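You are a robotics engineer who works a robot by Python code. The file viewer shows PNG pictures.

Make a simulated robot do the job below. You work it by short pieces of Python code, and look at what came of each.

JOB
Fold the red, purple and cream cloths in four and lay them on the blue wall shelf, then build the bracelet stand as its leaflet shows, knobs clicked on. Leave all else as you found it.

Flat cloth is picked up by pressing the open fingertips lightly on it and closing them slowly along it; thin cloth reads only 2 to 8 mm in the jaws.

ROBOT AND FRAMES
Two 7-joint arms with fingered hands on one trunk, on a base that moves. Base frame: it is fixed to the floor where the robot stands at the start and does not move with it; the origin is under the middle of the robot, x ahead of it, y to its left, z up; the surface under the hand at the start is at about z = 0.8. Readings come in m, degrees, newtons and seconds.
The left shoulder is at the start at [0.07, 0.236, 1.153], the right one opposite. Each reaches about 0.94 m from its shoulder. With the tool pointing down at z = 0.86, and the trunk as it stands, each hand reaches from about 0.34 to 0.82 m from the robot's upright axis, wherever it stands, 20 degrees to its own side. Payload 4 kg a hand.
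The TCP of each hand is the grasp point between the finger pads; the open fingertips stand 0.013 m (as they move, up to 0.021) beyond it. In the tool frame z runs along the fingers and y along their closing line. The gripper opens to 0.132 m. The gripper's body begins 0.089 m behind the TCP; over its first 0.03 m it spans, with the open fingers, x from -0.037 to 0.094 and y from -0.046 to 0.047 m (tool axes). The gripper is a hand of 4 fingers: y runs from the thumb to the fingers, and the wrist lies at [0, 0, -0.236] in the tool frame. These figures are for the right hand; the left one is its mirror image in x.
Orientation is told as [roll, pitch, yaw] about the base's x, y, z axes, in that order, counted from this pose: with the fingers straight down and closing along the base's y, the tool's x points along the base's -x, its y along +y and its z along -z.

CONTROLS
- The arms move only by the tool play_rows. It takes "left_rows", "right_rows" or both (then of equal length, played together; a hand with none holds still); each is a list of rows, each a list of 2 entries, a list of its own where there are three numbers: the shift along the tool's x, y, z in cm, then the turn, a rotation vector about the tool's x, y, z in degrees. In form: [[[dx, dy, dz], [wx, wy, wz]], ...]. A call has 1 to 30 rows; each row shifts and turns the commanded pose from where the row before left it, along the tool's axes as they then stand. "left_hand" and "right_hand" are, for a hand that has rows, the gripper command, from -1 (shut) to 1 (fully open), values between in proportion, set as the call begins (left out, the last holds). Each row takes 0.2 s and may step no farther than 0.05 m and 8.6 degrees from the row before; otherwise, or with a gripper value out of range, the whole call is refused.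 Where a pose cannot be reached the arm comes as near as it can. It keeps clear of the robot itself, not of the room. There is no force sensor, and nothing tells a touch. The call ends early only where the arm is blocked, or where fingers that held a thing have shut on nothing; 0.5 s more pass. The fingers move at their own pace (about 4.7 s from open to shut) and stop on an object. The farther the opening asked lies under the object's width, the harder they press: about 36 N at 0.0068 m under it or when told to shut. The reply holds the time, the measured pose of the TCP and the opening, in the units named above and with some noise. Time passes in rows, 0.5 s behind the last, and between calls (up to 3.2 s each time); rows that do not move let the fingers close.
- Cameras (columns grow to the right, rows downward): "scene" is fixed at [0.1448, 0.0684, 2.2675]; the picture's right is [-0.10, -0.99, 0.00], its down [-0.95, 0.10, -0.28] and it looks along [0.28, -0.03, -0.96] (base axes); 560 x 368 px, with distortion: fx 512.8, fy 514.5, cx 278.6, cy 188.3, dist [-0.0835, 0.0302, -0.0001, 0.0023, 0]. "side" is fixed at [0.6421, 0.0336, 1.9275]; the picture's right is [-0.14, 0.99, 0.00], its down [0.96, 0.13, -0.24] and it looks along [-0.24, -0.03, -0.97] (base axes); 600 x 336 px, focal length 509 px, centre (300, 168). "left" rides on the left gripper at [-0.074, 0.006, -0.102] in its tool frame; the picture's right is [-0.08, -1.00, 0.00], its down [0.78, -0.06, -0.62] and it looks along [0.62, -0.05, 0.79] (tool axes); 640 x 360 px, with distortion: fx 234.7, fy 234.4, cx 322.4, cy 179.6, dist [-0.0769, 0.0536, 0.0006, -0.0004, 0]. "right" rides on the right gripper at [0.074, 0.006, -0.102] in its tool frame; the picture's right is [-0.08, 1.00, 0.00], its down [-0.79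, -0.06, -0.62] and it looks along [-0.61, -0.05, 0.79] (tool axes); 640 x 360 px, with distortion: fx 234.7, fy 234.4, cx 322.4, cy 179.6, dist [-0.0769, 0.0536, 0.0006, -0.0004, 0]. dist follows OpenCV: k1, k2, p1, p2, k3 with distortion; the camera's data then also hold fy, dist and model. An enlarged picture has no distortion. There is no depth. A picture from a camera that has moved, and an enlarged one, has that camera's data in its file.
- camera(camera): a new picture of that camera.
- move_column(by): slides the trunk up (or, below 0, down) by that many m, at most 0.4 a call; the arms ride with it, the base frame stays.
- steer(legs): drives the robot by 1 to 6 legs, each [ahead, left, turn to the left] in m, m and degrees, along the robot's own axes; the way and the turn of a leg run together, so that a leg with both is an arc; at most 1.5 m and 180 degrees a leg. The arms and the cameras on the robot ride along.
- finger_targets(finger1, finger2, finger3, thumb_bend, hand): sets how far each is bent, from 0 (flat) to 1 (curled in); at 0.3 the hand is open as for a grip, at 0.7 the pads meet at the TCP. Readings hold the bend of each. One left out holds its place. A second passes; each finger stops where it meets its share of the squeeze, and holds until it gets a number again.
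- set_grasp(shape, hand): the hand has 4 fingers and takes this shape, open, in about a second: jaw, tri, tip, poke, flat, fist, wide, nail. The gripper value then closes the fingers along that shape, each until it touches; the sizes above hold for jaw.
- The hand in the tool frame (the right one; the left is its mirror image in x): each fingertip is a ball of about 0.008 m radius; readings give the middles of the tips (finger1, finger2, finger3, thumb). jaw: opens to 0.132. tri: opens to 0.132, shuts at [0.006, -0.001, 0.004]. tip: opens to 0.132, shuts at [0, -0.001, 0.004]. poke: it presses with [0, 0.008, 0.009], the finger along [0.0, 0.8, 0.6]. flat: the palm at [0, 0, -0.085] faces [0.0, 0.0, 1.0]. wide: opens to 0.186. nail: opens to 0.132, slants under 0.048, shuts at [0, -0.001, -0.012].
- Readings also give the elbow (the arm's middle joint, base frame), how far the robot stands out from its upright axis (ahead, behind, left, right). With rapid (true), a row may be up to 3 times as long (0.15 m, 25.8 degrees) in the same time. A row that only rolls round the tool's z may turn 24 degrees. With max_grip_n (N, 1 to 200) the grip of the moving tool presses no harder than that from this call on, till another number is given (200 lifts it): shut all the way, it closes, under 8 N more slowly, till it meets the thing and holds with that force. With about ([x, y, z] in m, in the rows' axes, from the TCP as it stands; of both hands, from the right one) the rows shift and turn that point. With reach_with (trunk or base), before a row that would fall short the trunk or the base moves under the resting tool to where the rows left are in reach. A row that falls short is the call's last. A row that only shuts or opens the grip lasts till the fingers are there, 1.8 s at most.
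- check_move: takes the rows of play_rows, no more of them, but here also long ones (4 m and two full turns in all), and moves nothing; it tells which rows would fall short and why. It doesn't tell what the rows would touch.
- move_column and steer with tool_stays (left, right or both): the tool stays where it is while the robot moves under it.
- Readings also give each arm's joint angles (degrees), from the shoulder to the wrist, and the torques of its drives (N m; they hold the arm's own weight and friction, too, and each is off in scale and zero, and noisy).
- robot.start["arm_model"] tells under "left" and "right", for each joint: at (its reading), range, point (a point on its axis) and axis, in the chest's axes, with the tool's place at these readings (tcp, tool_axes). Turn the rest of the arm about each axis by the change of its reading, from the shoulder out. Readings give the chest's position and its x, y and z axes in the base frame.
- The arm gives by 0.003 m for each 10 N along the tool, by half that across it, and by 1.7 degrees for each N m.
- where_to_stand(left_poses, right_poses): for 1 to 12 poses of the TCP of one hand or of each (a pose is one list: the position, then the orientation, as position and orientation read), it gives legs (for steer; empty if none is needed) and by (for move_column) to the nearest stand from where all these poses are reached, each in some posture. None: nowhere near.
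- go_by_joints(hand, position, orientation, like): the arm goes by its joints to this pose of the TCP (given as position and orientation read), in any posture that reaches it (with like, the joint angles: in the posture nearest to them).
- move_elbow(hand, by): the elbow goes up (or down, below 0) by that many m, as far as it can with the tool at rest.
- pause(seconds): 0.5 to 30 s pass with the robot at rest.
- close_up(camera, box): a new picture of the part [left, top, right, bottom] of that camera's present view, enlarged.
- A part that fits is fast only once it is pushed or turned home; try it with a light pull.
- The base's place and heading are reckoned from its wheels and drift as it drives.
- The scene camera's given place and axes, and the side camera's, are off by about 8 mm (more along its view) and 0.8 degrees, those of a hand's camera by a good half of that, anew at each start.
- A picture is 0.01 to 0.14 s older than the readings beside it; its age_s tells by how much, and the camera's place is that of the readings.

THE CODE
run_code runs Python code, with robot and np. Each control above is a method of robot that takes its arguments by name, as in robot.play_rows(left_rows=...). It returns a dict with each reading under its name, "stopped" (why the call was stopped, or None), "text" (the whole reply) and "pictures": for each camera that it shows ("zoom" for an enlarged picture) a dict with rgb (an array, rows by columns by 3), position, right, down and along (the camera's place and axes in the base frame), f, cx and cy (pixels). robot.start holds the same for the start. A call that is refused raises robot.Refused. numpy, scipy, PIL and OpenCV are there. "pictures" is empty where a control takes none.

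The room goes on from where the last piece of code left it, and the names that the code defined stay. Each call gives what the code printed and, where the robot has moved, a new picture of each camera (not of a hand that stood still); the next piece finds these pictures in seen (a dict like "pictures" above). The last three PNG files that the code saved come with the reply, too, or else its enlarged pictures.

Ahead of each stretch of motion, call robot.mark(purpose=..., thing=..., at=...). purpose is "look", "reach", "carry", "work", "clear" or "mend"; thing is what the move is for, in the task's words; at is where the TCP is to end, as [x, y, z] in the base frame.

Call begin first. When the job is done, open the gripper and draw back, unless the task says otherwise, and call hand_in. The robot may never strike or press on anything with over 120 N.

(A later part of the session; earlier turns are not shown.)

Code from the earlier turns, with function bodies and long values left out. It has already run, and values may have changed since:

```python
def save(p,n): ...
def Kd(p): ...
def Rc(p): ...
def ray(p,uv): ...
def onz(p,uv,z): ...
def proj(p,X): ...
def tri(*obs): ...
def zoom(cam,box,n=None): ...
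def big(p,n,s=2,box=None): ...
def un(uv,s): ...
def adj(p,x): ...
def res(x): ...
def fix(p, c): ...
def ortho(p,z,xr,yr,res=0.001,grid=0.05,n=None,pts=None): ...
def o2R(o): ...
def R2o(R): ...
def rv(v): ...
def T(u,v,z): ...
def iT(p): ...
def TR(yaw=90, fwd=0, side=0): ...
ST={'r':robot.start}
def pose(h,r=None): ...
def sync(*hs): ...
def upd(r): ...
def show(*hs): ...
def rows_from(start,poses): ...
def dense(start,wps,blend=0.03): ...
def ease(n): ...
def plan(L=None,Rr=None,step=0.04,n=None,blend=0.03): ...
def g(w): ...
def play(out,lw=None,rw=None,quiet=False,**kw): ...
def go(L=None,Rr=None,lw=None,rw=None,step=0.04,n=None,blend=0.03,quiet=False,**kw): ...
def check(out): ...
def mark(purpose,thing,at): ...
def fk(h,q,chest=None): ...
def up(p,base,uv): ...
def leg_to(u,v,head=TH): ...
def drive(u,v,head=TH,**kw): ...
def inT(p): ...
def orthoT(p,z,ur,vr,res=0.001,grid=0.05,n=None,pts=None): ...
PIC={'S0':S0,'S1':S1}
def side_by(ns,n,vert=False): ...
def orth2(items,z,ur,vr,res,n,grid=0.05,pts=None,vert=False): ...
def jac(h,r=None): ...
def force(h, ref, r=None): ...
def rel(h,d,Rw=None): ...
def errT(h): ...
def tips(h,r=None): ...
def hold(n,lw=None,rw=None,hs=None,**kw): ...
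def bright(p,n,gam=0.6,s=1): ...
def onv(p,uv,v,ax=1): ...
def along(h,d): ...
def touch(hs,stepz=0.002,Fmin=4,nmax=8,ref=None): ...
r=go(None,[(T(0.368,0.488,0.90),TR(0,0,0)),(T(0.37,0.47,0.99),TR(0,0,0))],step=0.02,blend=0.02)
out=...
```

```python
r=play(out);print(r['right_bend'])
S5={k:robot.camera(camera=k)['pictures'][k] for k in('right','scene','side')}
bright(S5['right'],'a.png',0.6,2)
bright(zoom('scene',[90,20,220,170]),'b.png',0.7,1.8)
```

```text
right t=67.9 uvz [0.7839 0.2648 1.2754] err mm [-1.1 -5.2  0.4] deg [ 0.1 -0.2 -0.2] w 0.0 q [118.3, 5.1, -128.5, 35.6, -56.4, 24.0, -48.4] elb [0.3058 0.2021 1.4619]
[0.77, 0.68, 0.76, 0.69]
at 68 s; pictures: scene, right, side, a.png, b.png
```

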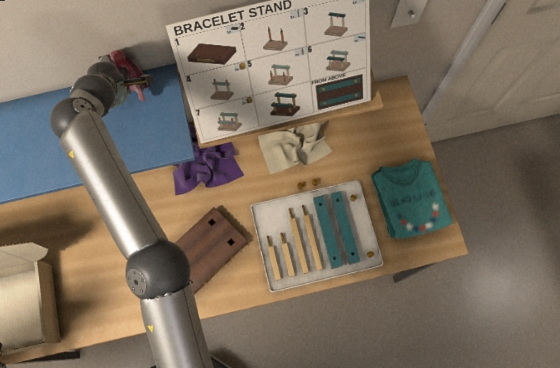

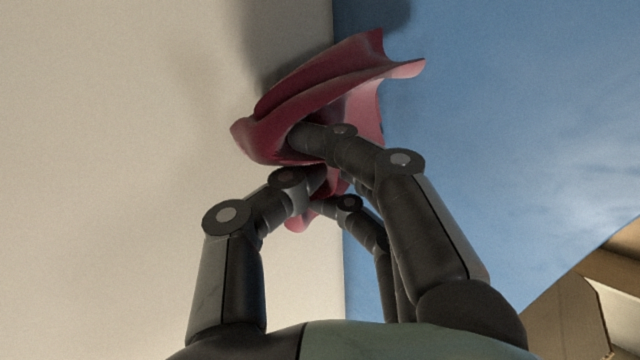

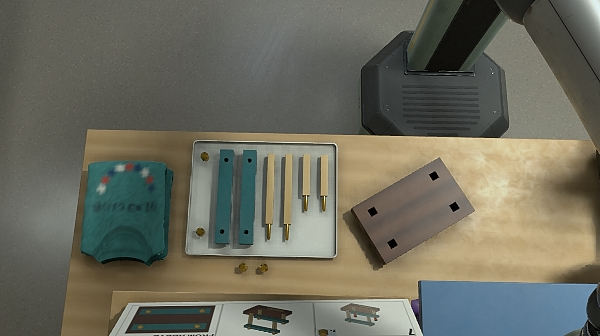

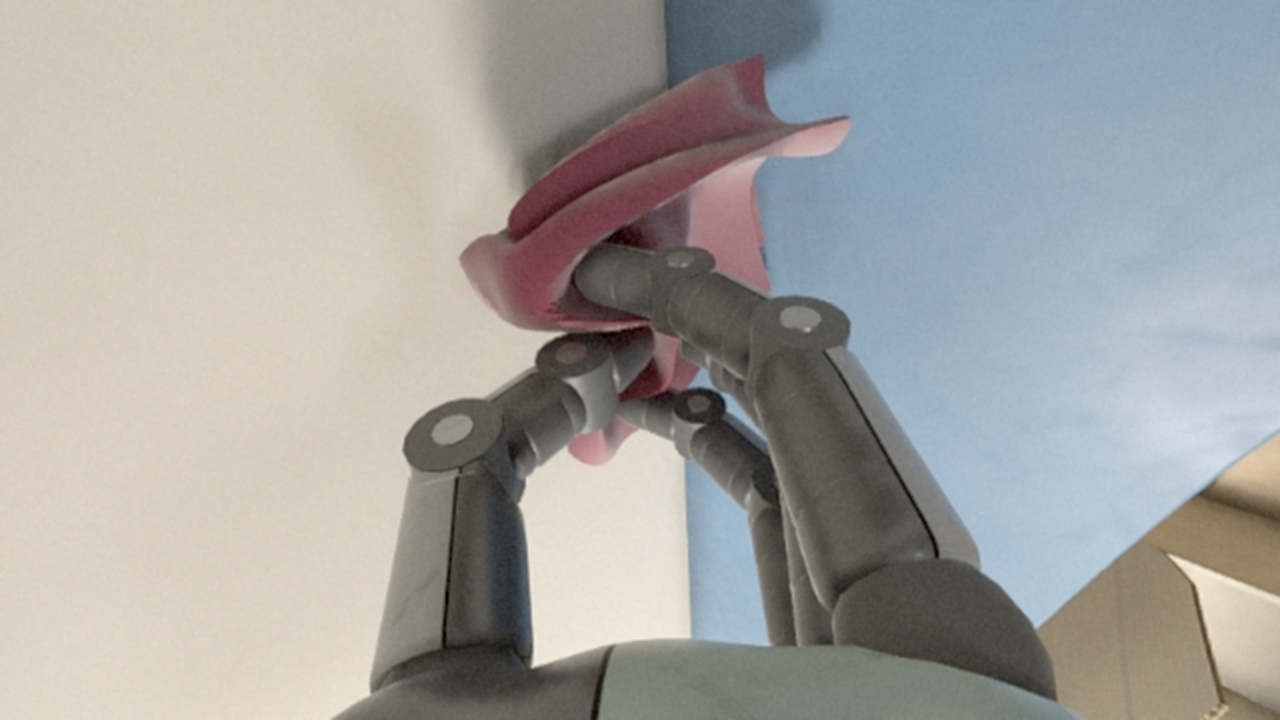

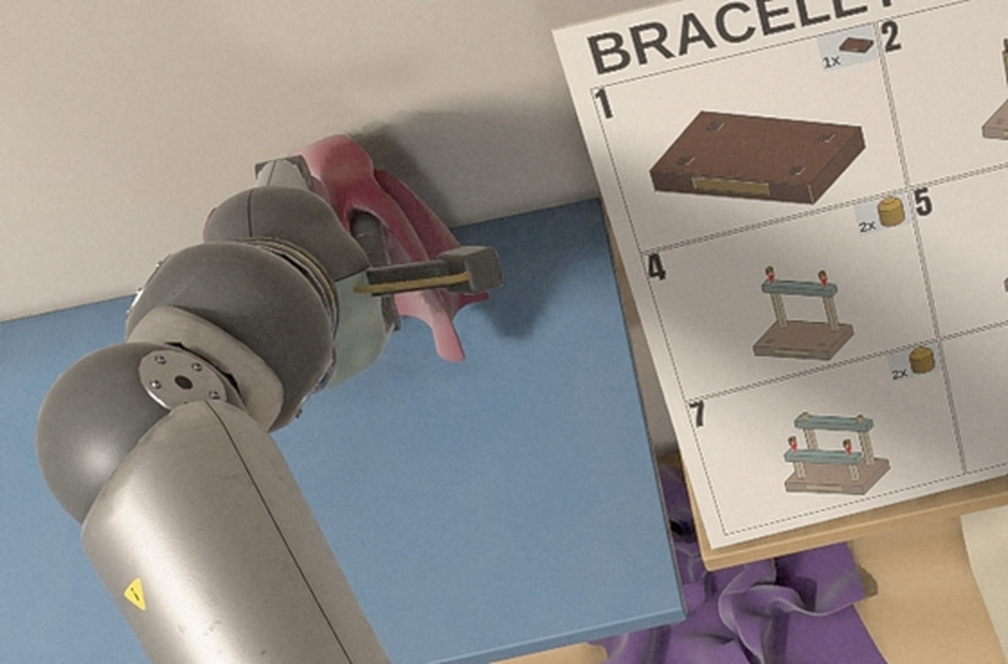

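```python
sync('right')
zb=fix(zoom('scene',[90,20,220,170]),'scene')
for a,b in(((848,120),(462,358)),((762,56),(488,297)),((460,260),(340,136))):
    X,e=tri((S5['right'],un(a,2)),(zb,un(b,1.8)));print(iT(X),e)
for z in(1.09,1.10,1.11,1.12):
    print(z,'wall line',[iT(onz(S5['right'],un(q,2),z))[:2] for q in[(666,10),(691,630)]],[iT(onz(zb,un(q,1.8),z))[:2] for q in[(600,198),(10,320)]])
    print('   front',[iT(onz(S5['right'],un(q,2),z))[:2] for q in[(1275,432),(1045,620)]],[iT(onz(zb,un(q,1.8),z))[:2] for q in[(682,612),(430,655)]],[iT(onz(fix(S5['side'],'side'),q,z))[:2] for q in[(420,282),(580,284)]])
```

```text
[0.7779 0.2332 1.1516] [0.0004, 0.0004]
[0.8246 0.2151 1.1316] [0.0018, 0.0018]
[0.8373 0.2488 1.2898] [0.0029, 0.0029]
1.09 wall line [array([0.9066, 0.1949]), array([0.9106, 1.0235])] [array([0.8982, 0.1475]), array([0.8973, 0.4971])]
   front [array([0.6067, 0.3577]), array([0.6071, 0.5487])] [array([0.6282, 0.148 ]), array([0.6352, 0.2894])] [array([0.6183, 0.1504]), array([0.6162, 0.4096])]
1.1 wall line [array([0.8994, 0.1947]), array([0.9032, 0.9917])] [array([0.8919, 0.1467]), array([0.891 , 0.4933])]
   front [array([0.6108, 0.3513]), array([0.6113, 0.535 ])] [array([0.6241, 0.1471]), array([0.6311, 0.2873])] [array([0.6186, 0.148 ]), array([0.6166, 0.4041])]
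1.11 wall line [array([0.8921, 0.1945]), array([0.8957, 0.9598])] [array([0.8856, 0.1459]), array([0.8846, 0.4895])]
   front [array([0.615 , 0.3449]), array([0.6154, 0.5213])] [array([0.6201, 0.1463]), array([0.627 , 0.2853])] [array([0.6189, 0.1456]), array([0.6169, 0.3987])]
1.12 wall line [array([0.8848, 0.1944]), array([0.8883, 0.928 ])] [array([0.8792, 0.145 ]), array([0.8783, 0.4857])]
   front [array([0.6192, 0.3385]), array([0.6196, 0.5076])] [array([0.616 , 0.1455]), array([0.6229, 0.2833])] [array([0.6192, 0.1433]), array([0.6172, 0.3932])]
at 68 s; pictures: 118_zoom.png
```

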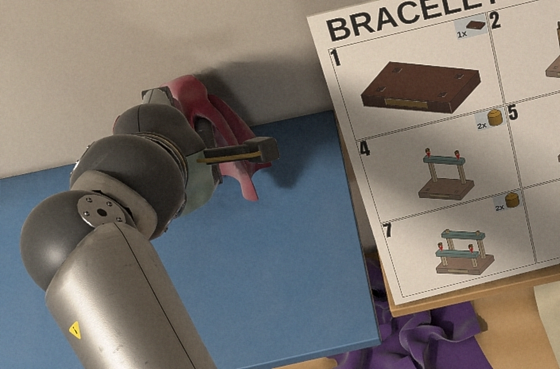

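```python
out=plan(None,[(T(0.755,0.262,1.25),TR(90,40)),(T(0.712,0.26,1.21),TR(90,44)),(T(0.675,0.26,1.172),TR(90,48)),(T(0.658,0.26,1.152),TR(90,50))],step=0.018,blend=0.02)
t=check(out)
if t.startswith('every row'):
    r=play(out)
    bright(robot.camera(camera='right')['pictures']['right'],'a.png',0.6,2)
    bright(zoom('scene',[90,50,220,170]),'b.png',0.7,1.8)
```

```text
every row is in reach
right fingertips at the last pose, as now bent (base frame): [[0.63, 0.316, 1.16], [0.621, 0.339, 1.14], [0.622, 0.362, 1.156], [0.627, 0.339, 1.157]]
right t=71.2 uvz [0.6571 0.259  1.1564] err mm [-0.9 -1.   4.4] deg [ 0.1 -0.1 -0.2] w 0.0 q [120.6, 34.0, -123.4, 101.1, -48.3, -23.8, -26.7] elb [0.2593 0.0366 1.453 ]
at 71 s; pictures: scene, right, side, a.png, b.png
```

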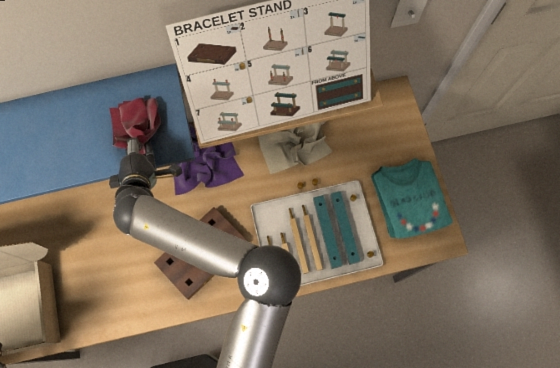

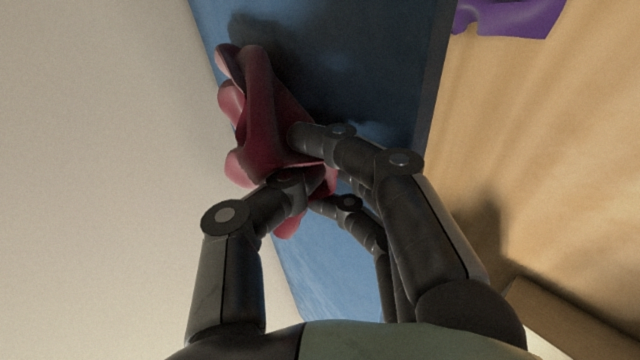

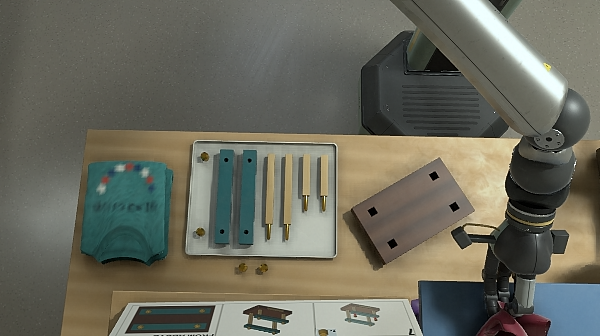

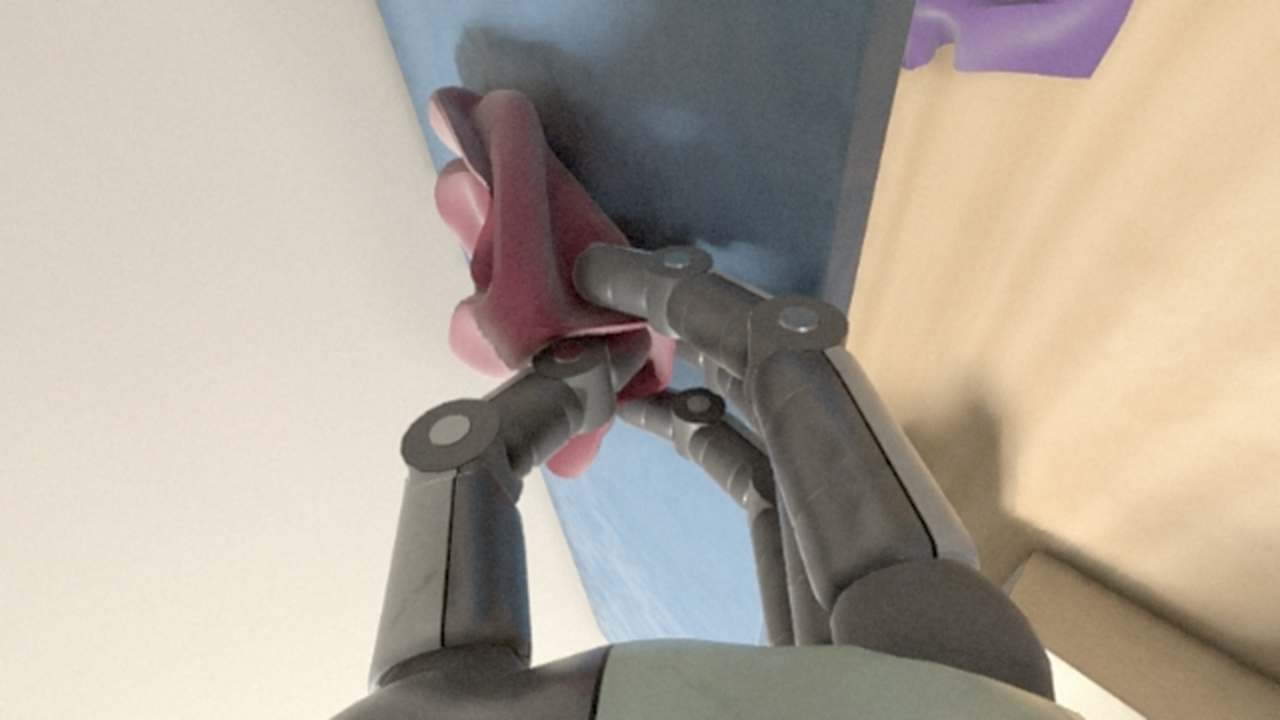

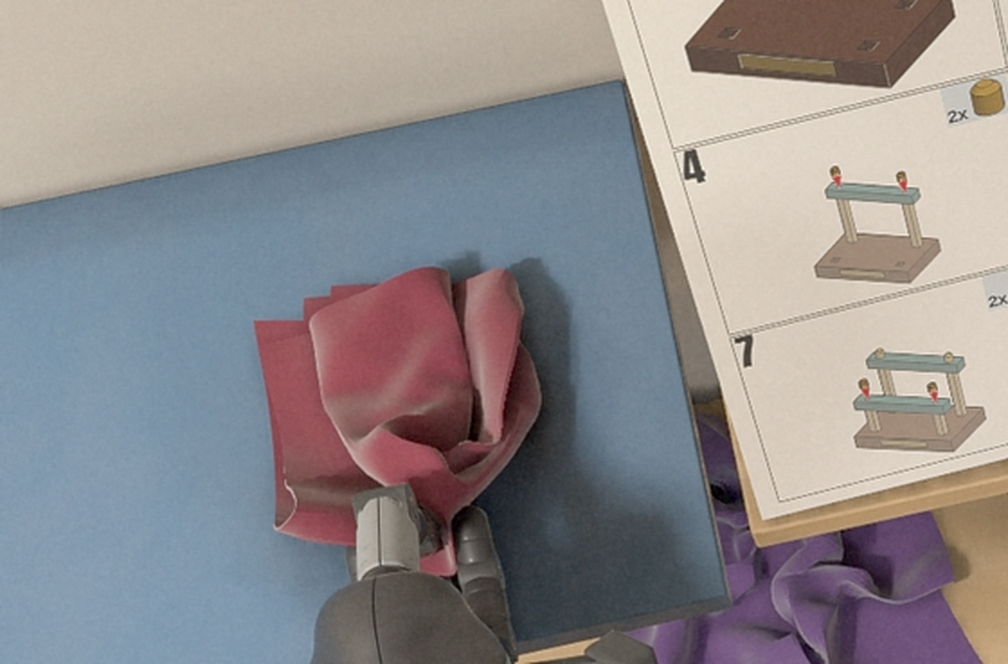

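```python
mark('clear','red cloth',T(0.42,0.22,1.17))
r=go(None,[rel('right',[0,0,0.008])],rw=0.03,n=1,quiet=True)
r=hold(3,rw=0.03,quiet=True)
sync('left')
out=plan([(T(0.32,0.64,1.12),TR(90,10)),(T(0.42,0.50,1.15),TR(90,0,-20))],[along('right',[0,0,-0.07]),(T(0.50,0.25,1.21),TR(90,35)),(T(0.36,0.20,1.10),TR(90,10,30))],step=0.045,blend=0.03)
t=check(out)
if t.startswith('every row'):
    r=play(out)
    bright(zoom('scene',[90,70,190,160]),'b.png',0.7,1.8)
```

```text
every row is in reach
left fingertips at the last pose, as now bent (base frame): [[0.253, 0.561, 1.153], [0.335, 0.543, 1.145], [0.258, 0.518, 1.169], [0.38, 0.55, 1.146]]
right fingertips at the last pose, as now bent (base frame): [[0.312, 0.225, 1.081], [0.309, 0.245, 1.092], [0.306, 0.265, 1.104], [0.357, 0.246, 1.101]]
left t=76.1 uvz [0.4213 0.4993 1.1489] err mm [ 1.3 -0.7 -1.1] deg [0.3 0.3 0.3] w 0.0278 q [121.9, 34.0, -108.8, 109.3, -59.7, 28.9, -7.1] elb [0.2543 0.8493 1.465 ]
right t=76.1 uvz [0.3593 0.2002 1.1002] err mm [-0.7  0.2  0.2] deg [ 0.1  0.  -0.3] w 0.0305 q [128.6, 79.6, -120.5, 129.9, -60.6, 19.7, -30.6] elb [ 0.0701 -0.1274  1.356 ]
at 76 s; pictures: scene, right, left, side, b.png
```

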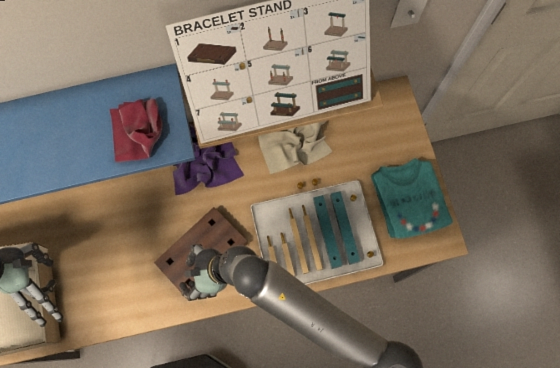

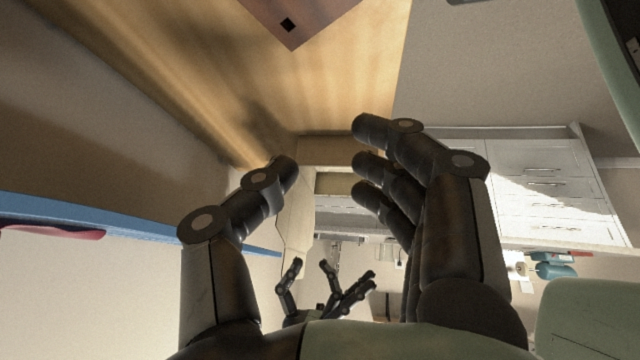

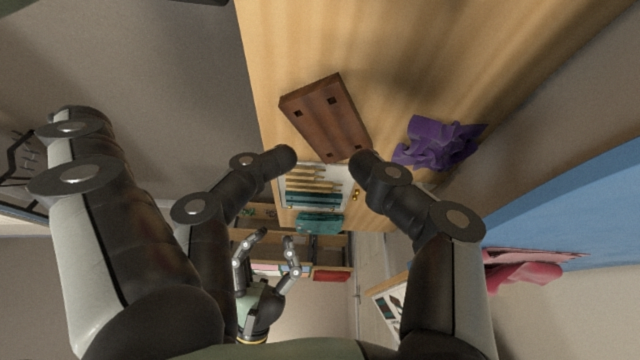

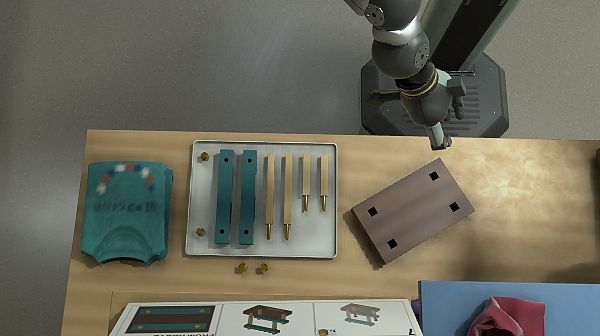

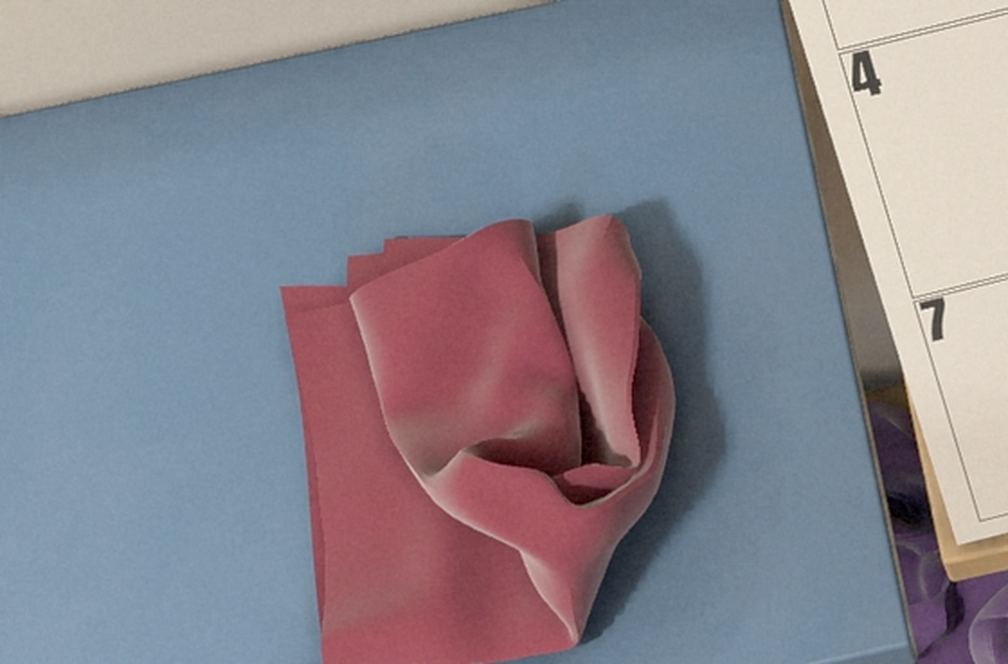

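```python
mark('mend','red cloth',T(0.74,0.33,1.135))
r=upd(robot.move_column(by=0.13));sync()
r=drive(0.08,0.37)
r=upd(robot.set_grasp(shape='tip',hand='right'))
bright(zoom('scene',[100,85,180,170]),'b.png',0.7,1.8)
```

```text
base uv [0.0816 0.3676] 6.8
left t=80.5 uvz [0.583  0.4191 1.2783] err mm [0. 0. 0.] deg [0. 0. 0.] w 0.0278 q [122.3, 34.0, -109.5, 109.5, -59.0, 28.9, -6.8] elb [0.4139 0.7704 1.598 ]
right t=80.5 uvz [0.5209 0.1196 1.2287] err mm [0. 0. 0.] deg [0. 0. 0.] w 0.0305 q [130.6, 79.4, -123.1, 130.0, -59.8, 19.6, -30.6] elb [ 0.2285 -0.2065  1.4891]
at 81 s; pictures: scene, right, left, side, b.png
```

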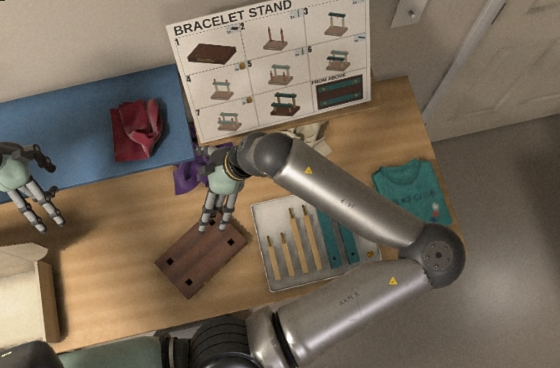

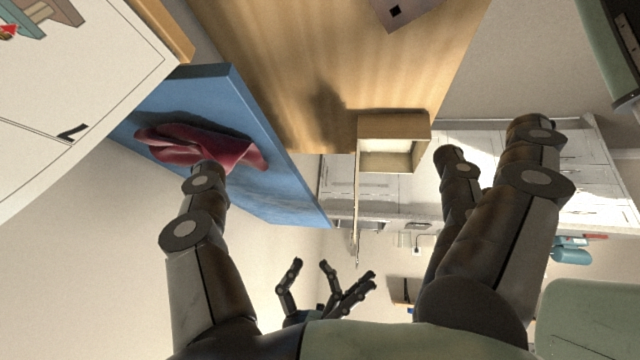

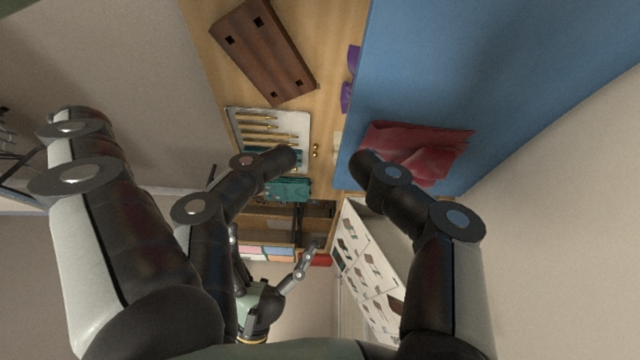

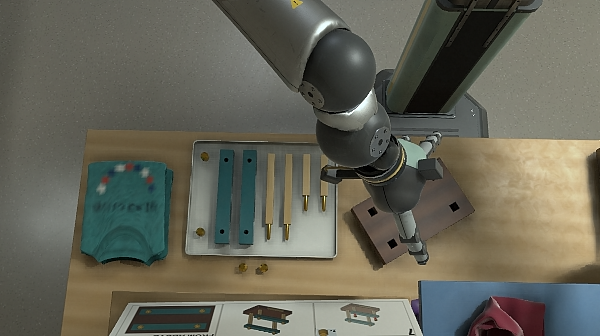

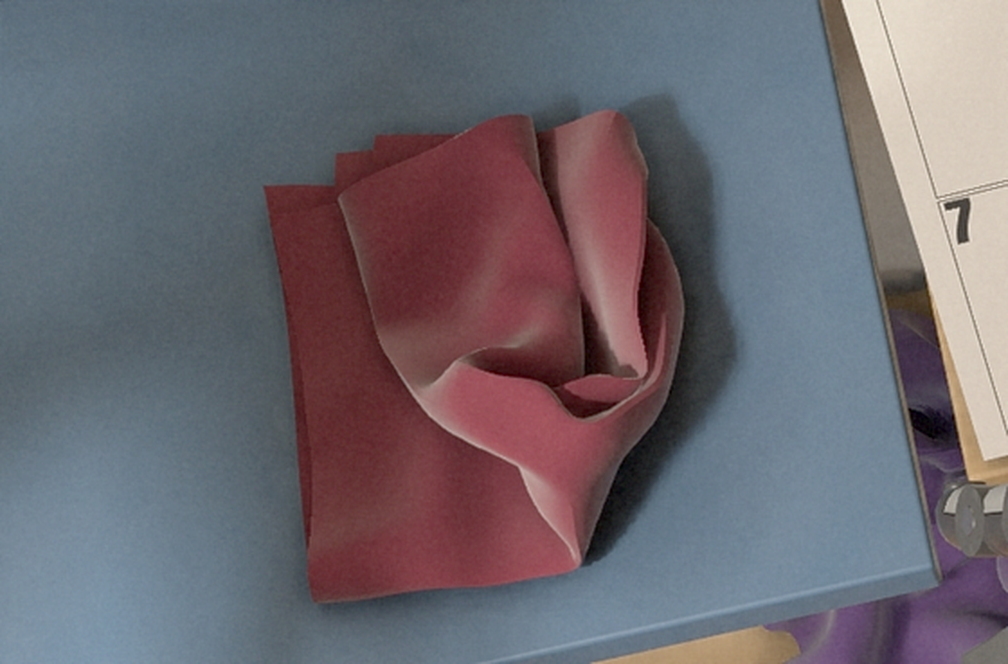

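```python
S6=dict(seen);PIC['S6']=S6
sync()
for v in(0.56,0.6,0.64): print(v,[onv(S6['right'],q,v) for q in[(358,115),(357,150),(357,268),(353,250),(431,113)]])
print('shelf left end',[iT(onz(S6['right'],q,1.12)) for q in[(270,223),(332,226),(232,64),(180,64)]])
bright(zoom('right',[250,100,450,290]),'a.png',0.8,1.6)
bright(zoom('left',[350,105,490,195]),'b.png',0.6,1.6)
bright(zoom('right',[120,105,280,185]),'c.png',0.6,1.6)
```

```text
0.56 [array([0.5274, 0.56  , 0.8636]), array([0.5242, 0.56  , 0.9763]), array([0.5066, 0.56  , 1.27  ]), array([0.5181, 0.56  , 1.2322]), array([0.3304, 0.56  , 0.8562])]
0.6 [array([0.5299, 0.6   , 0.8336]), array([0.5264, 0.6   , 0.9544]), array([0.5076, 0.6   , 1.2694]), array([0.5198, 0.6   , 1.2289]), array([0.3185, 0.6   , 0.8257])]
0.64 [array([0.5323, 0.64  , 0.8036]), array([0.5286, 0.64  , 0.9326]), array([0.5085, 0.64  , 1.2688]), array([0.5216, 0.64  , 1.2255]), array([0.3067, 0.64  , 0.7951])]
shelf left end [array([0.8992, 0.9683, 1.12  ]), array([0.6203, 0.9121, 1.12  ]), array([0.6155, 0.1431, 1.12  ]), array([0.6665, 0.1394, 1.12  ])]
at 81 s; pictures: a.png, b.png, c.png
```

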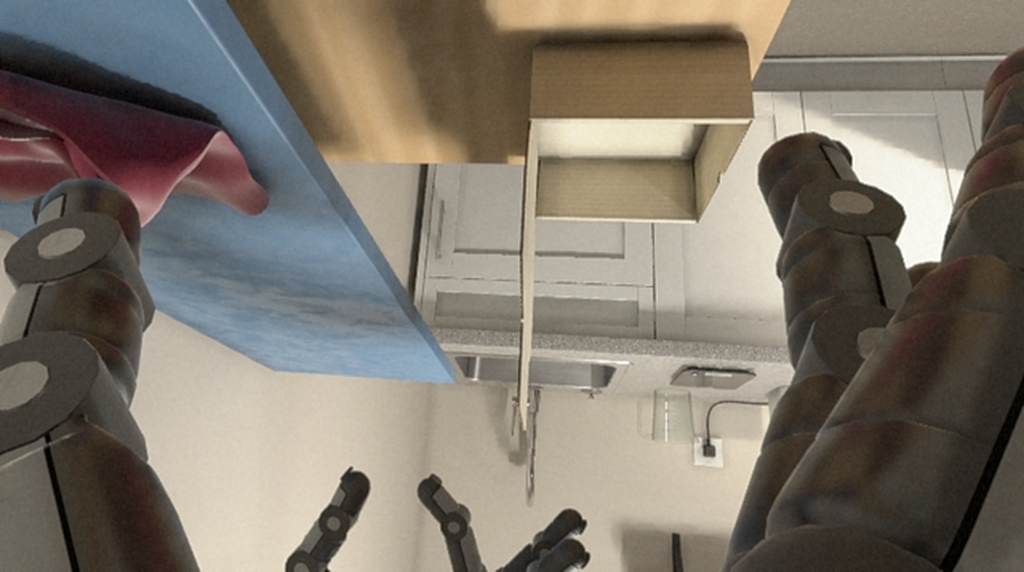

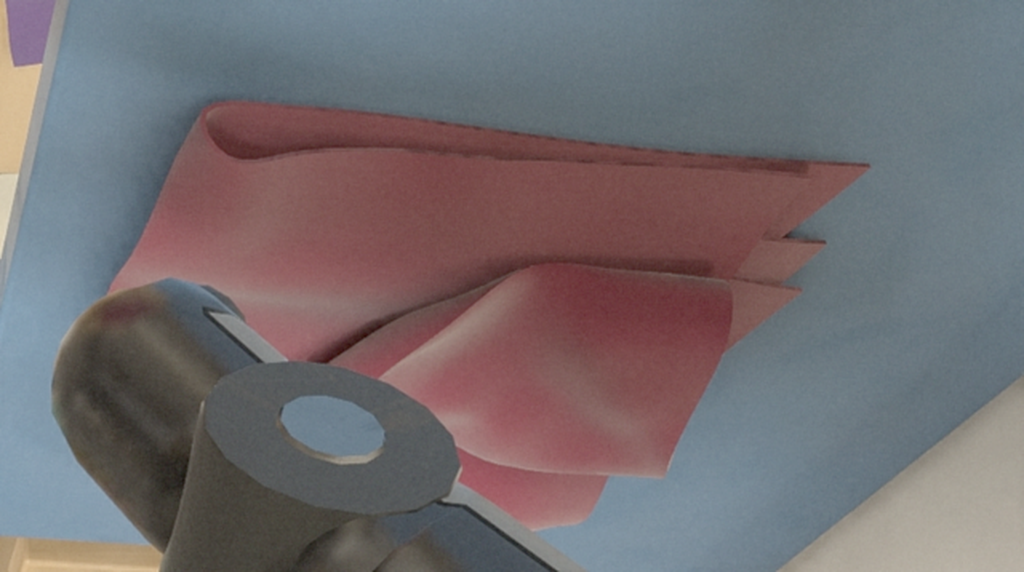

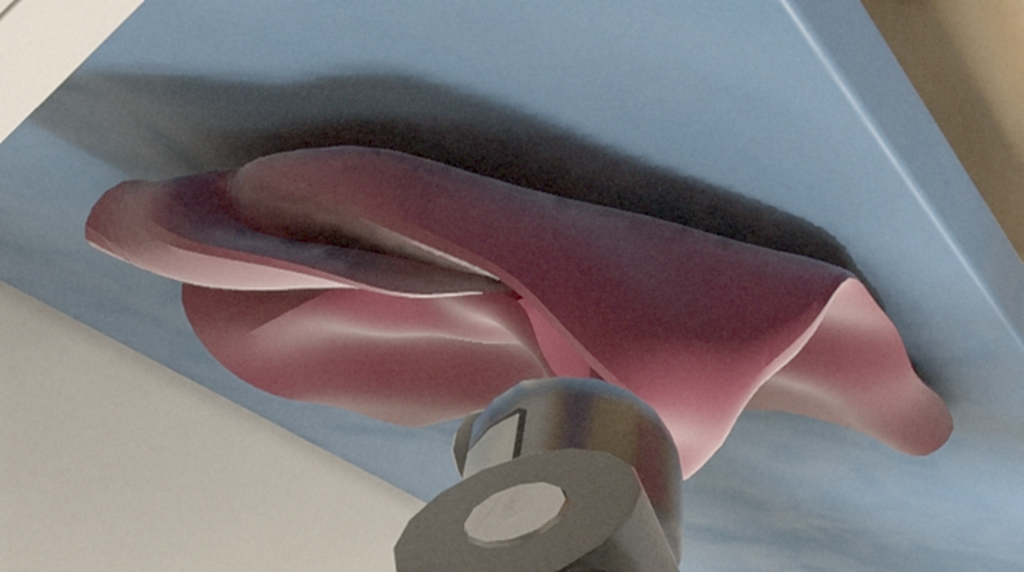

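```python
zsn=fix(zoom('scene',[100,85,180,170]),'scene');zl=zoom('left',[350,105,490,195]);zr=zoom('right',[120,105,280,185])
def T3(*o):
    X,e=tri(*o);print(iT(X),e);return iT(X)
T3((zsn,un((264,186),1.8)),(zl,un((869,165),1.6)))
T3((zsn,un((336,154),1.8)),(zl,un((825,241),1.6)))
T3((zsn,un((374,136),1.8)),(zl,un((801,290),1.6)))
T3((zsn,un((338,197),1.8)),(zl,un((730,285),1.6)))
T3((zsn,un((515,115),1.8)),(zl,un((668,476),1.6)))
T3((zl,un((668,476),1.6)),(zr,un((235,380),1.6)))
T3((zsn,un((315,600),1.8)),(zl,un((205,112),1.6)))
orth2([zsn,zl],1.122,(0.6,0.82),(0.17,0.39),0.0004,'a.png',0.02)
```

```text
[0.7842 0.324  1.1332] [0.0014, 0.0014]
[0.7903 0.3006 1.1325] [0.0015, 0.0015]
[0.7922 0.2875 1.1353] [0.0015, 0.0015]
[0.767  0.2988 1.146 ] [0.0023, 0.0023]
[0.7798 0.2404 1.1554] [0.0002, 0.0002]
[0.7751 0.2488 1.1644] [0.0032, 0.0032]
[0.6439 0.3272 1.1364] [0.0006, 0.0006]
at 81 s; pictures: a.png
```

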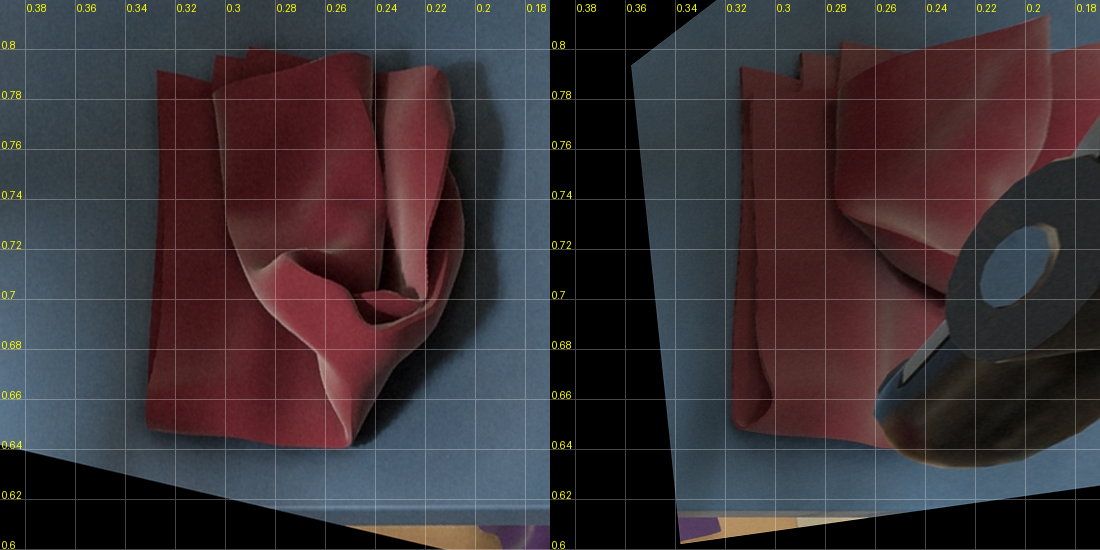

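```python
out=plan([(T(0.70,0.32,1.26),TR(35,12,-6)),(T(0.768,0.252,1.20),TR(0,20,0))],None,step=0.04,blend=0.04)
t=check(out)
if t.startswith('every row'):
    r=play(out,lw=0.026)
    S7={'left':robot.camera(camera='left')['pictures']['left']}
    zl2=zoom('left',[200,40,480,300]);bright(zl2,'a.png',0.6,1.8);print(tips('left'))
```

```text
every row is in reach
left fingertips at the last pose, as now bent (base frame): [[0.737, 0.447, 1.218], [0.731, 0.366, 1.195], [0.694, 0.442, 1.203], [0.736, 0.321, 1.197]]
left t=85.5 uvz [0.7691 0.2509 1.1995] err mm [ 1.1 -1.1 -0.5] deg [-0.1 -0.1 -0.1] w 0.0262 q [111.2, -19.8, -128.2, 49.8, -58.9, 24.4, -103.7] elb [0.4546 0.46   1.5411]
[[0.7863 0.3528 1.2179]
 [0.7708 0.272  1.194 ]
 [0.7437 0.3529 1.2025]
 [0.7707 0.2276 1.1971]]
at 86 s; pictures: scene, left, side, a.png
```

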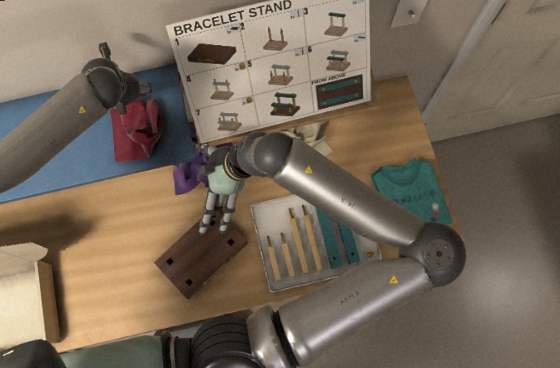

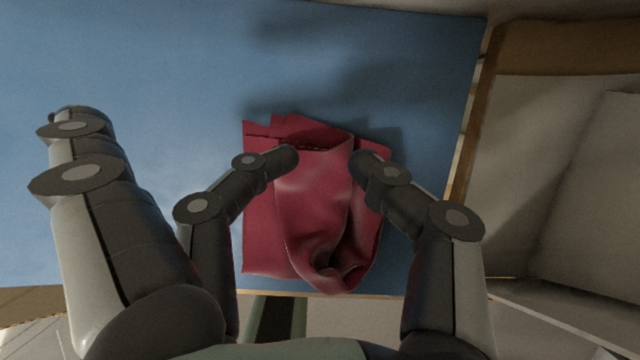

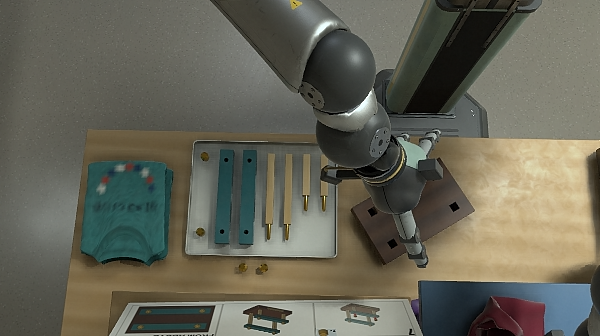

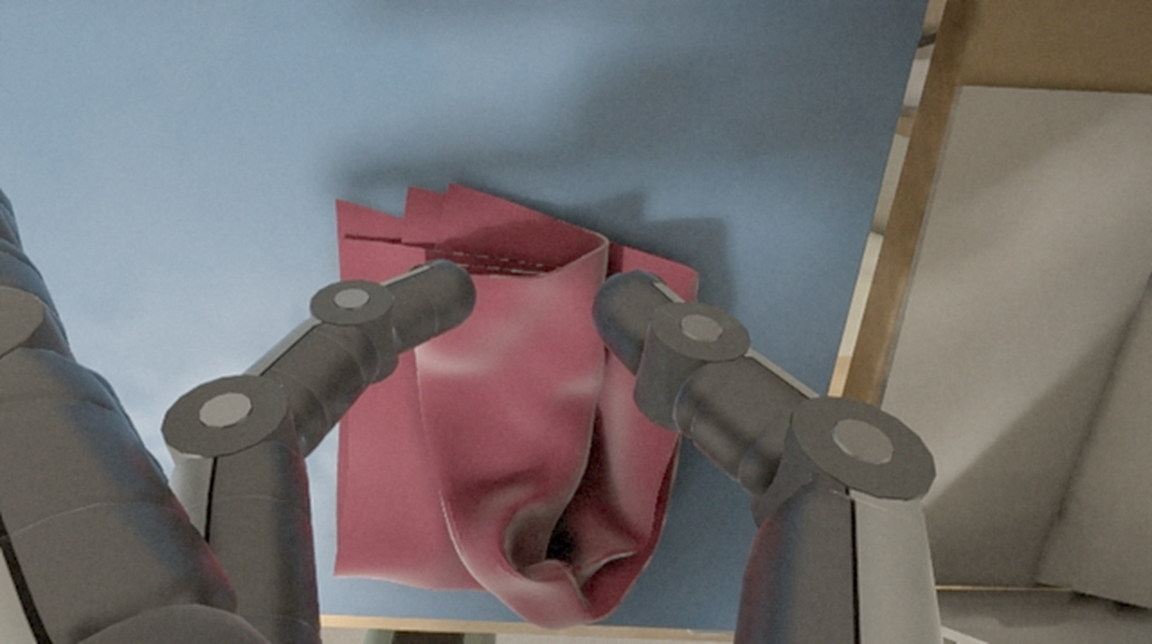

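```python
for a,b in(((869,165),(336,198)),((825,241),(409,187)),((801,290),(452,184)),((668,476),(603,235)),((205,112),(335,573)),((730,285),(425,255))):
    T3((zl,un(a,1.6)),(zl2,un(b,1.8)))
print(np.array([iT(onz(zl2,un(q,1.8),1.155)) for q in[(603,235),(606,300),(600,400),(545,275),(697,272)]]))
```

```text
[0.7889 0.3167 1.1255] [0.0009, 0.0009]
[0.7944 0.2929 1.1252] [0.0012, 0.0012]
[0.7966 0.2787 1.1276] [0.0015, 0.0015]
[0.7857 0.2306 1.1494] [0.0011, 0.0011]
[0.6448 0.3207 1.1319] [0.0022, 0.0022]
[0.7737 0.286  1.1344] [0.0013, 0.0013]
[[0.7855 0.2307 1.155 ]
 [0.7663 0.2276 1.155 ]
 [0.7336 0.2259 1.155 ]
 [0.7727 0.2466 1.155 ]
 [0.7766 0.2014 1.155 ]]
at 86 s; pictures: none, as the robot has not moved
```

```python
sync('left');ref=ST['r']
Rq=TR(0,20,-7)
r=go([(T(0.767,0.243,1.175),Rq),(T(0.767,0.242,1.1495),Rq)],step=0.02,blend=0.008);print(tips('left'),force('left',ref))
r=go([(T(0.767,0.231,1.1485),Rq)],lw=0.0,n=5);print(tips('left'),r['left_bend'])
r=go([(T(0.765,0.235,1.19),TR(0,20,-3))],step=0.02);print(r['left_bend'])
bright(zoom('left',[200,40,480,300]),'a.png',0.6,1.8)
```

```text
left t=87.0 uvz [0.7663 0.2429 1.151 ] err mm [-0.7  0.9  1.5] deg [ 0.1 -0.  -0.1] w 0.0265 q [104.7, -13.4, -121.9, 55.2, -54.8, 13.9, -102.8] elb [0.4756 0.4947 1.5119]
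[[0.7835 0.3463 1.1572]
 [0.768  0.2632 1.1431]
 [0.7408 0.3445 1.142 ]
 [0.7679 0.2195 1.1513]] [2.2231 2.4674 3.0697]
left t=88.5 uvz [0.767  0.2307 1.1499] err mm [ 0.  -0.3  1.4] deg [ 0.1 -0.  -0.1] w 0.0005 q [104.1, -15.6, -122.4, 52.2, -54.9, 15.0, -103.1] elb [0.4724 0.482  1.5071]
[[0.7842 0.3341 1.156 ]
 [0.7687 0.2401 1.144 ]
 [0.7416 0.3323 1.1407]
 [0.7683 0.2195 1.1475]] [0.01, 0.69, 0.01, 0.7]
left t=90.4 uvz [0.7642 0.2354 1.1896] err mm [-0.8  0.4 -0.4] deg [-0.1  0.2 -0.1] w 0.0 q [108.5, -18.4, -123.1, 49.6, -60.1, 20.0, -104.7] elb [0.4603 0.4664 1.5289]
[0.21, 0.7, 0.24, 0.7]
at 90 s; pictures: scene, left, side, a.png
```

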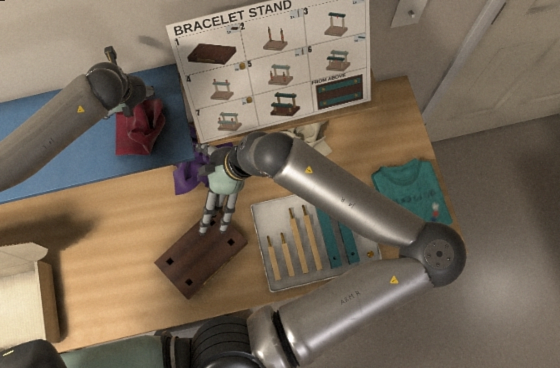

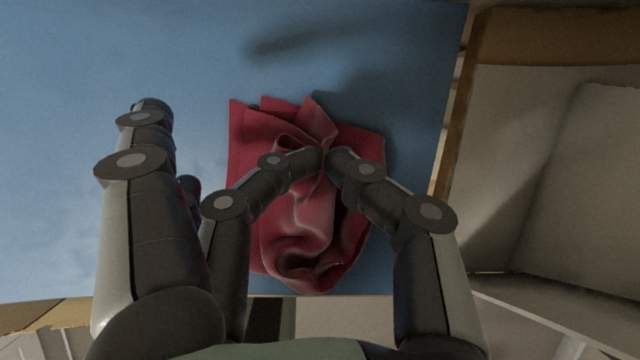

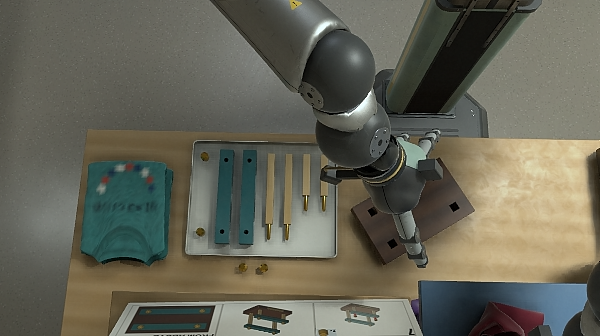

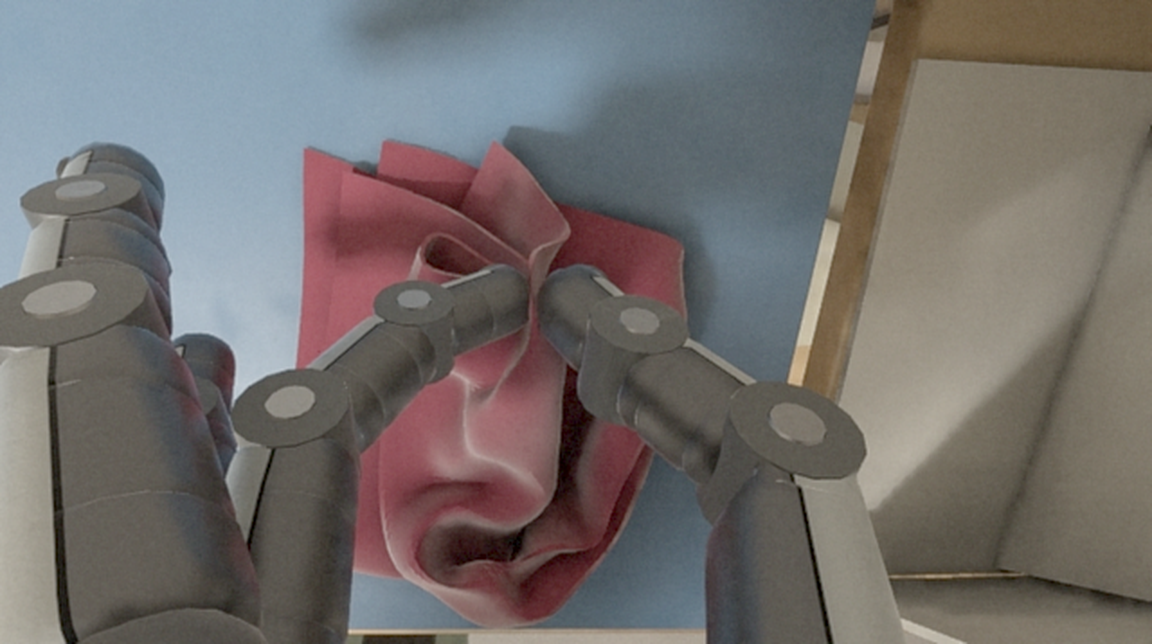

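```python
sync()
out=plan([(T(0.75,0.29,1.32),TR(0,30,0)),(T(0.66,0.37,1.46),TR(0,48,0)),(T(0.60,0.39,1.49),TR(0,55,0))],[(T(0.54,0.12,1.27),TR(90,5,50)),(T(0.56,0.13,1.30),TR(90,0,75))],step=0.035,blend=0.05)
t=check(out)
if t.startswith('every row'):
    r=play(out,rw=0.04)
```

```text
every row is in reach
left fingertips at the last pose, as now bent (base frame): [[0.552, 0.544, 1.508], [0.551, 0.468, 1.487], [0.527, 0.539, 1.47], [0.552, 0.451, 1.488]]
right fingertips at the last pose, as now bent (base frame): [[0.44, 0.168, 1.281], [0.466, 0.195, 1.299], [0.439, 0.18, 1.325], [0.614, 0.211, 1.299]]
left t=94.4 uvz [0.5986 0.3896 1.4902] err mm [-1.4 -0.4  0.2] deg [0.1 0.2 0.2] w 0.0 q [154.3, 14.8, -104.1, 122.8, -75.6, 1.4, -72.8] elb [0.3066 0.6606 1.7509]
right t=94.4 uvz [0.559  0.1312 1.3007] err mm [-1.   1.2  0.7] deg [-0.1  0.1 -0.3] w 0.0402 q [111.6, 80.9, -121.7, 106.5, -21.6, 61.2, -29.0] elb [ 0.2314 -0.2089  1.4593]
at 95 s; pictures: scene, right, left, side
```

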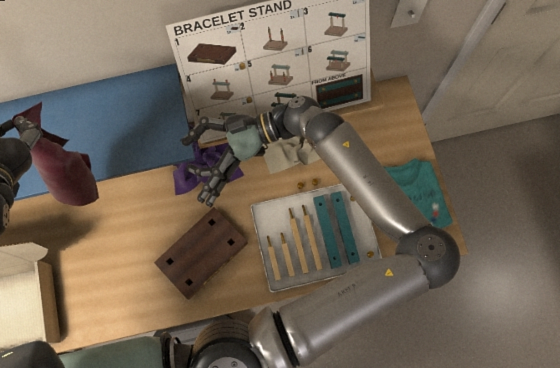

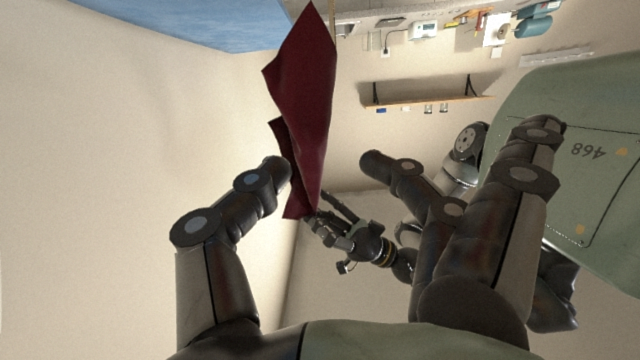

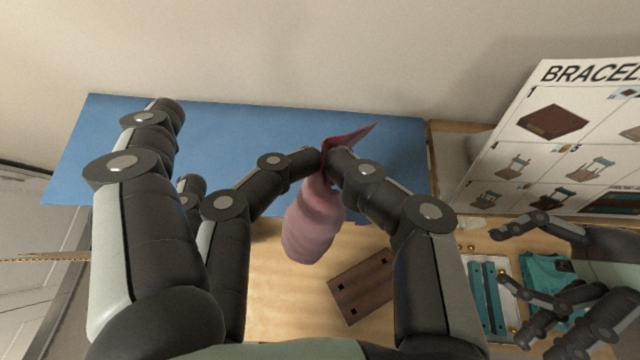

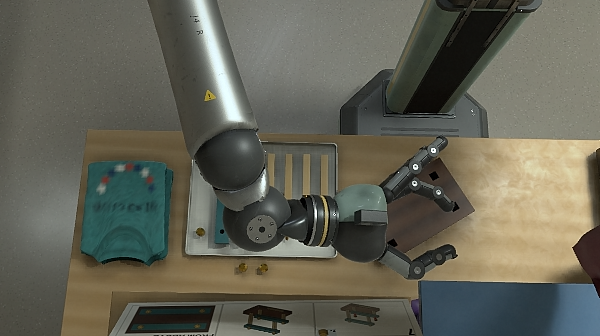

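```python
zr=zoom('right',[200,0,400,230]);bright(zr,'a.png',0.5,2)
zl=zoom('left',[260,105,400,275]);bright(zl,'b.png',0.6,1.6)
zs=fix(zoom('scene',[0,90,110,215]),'scene');bright(zs,'c.png',0.6,1.8)
```

```text
at 98 s; pictures: a.png, b.png, c.png
```

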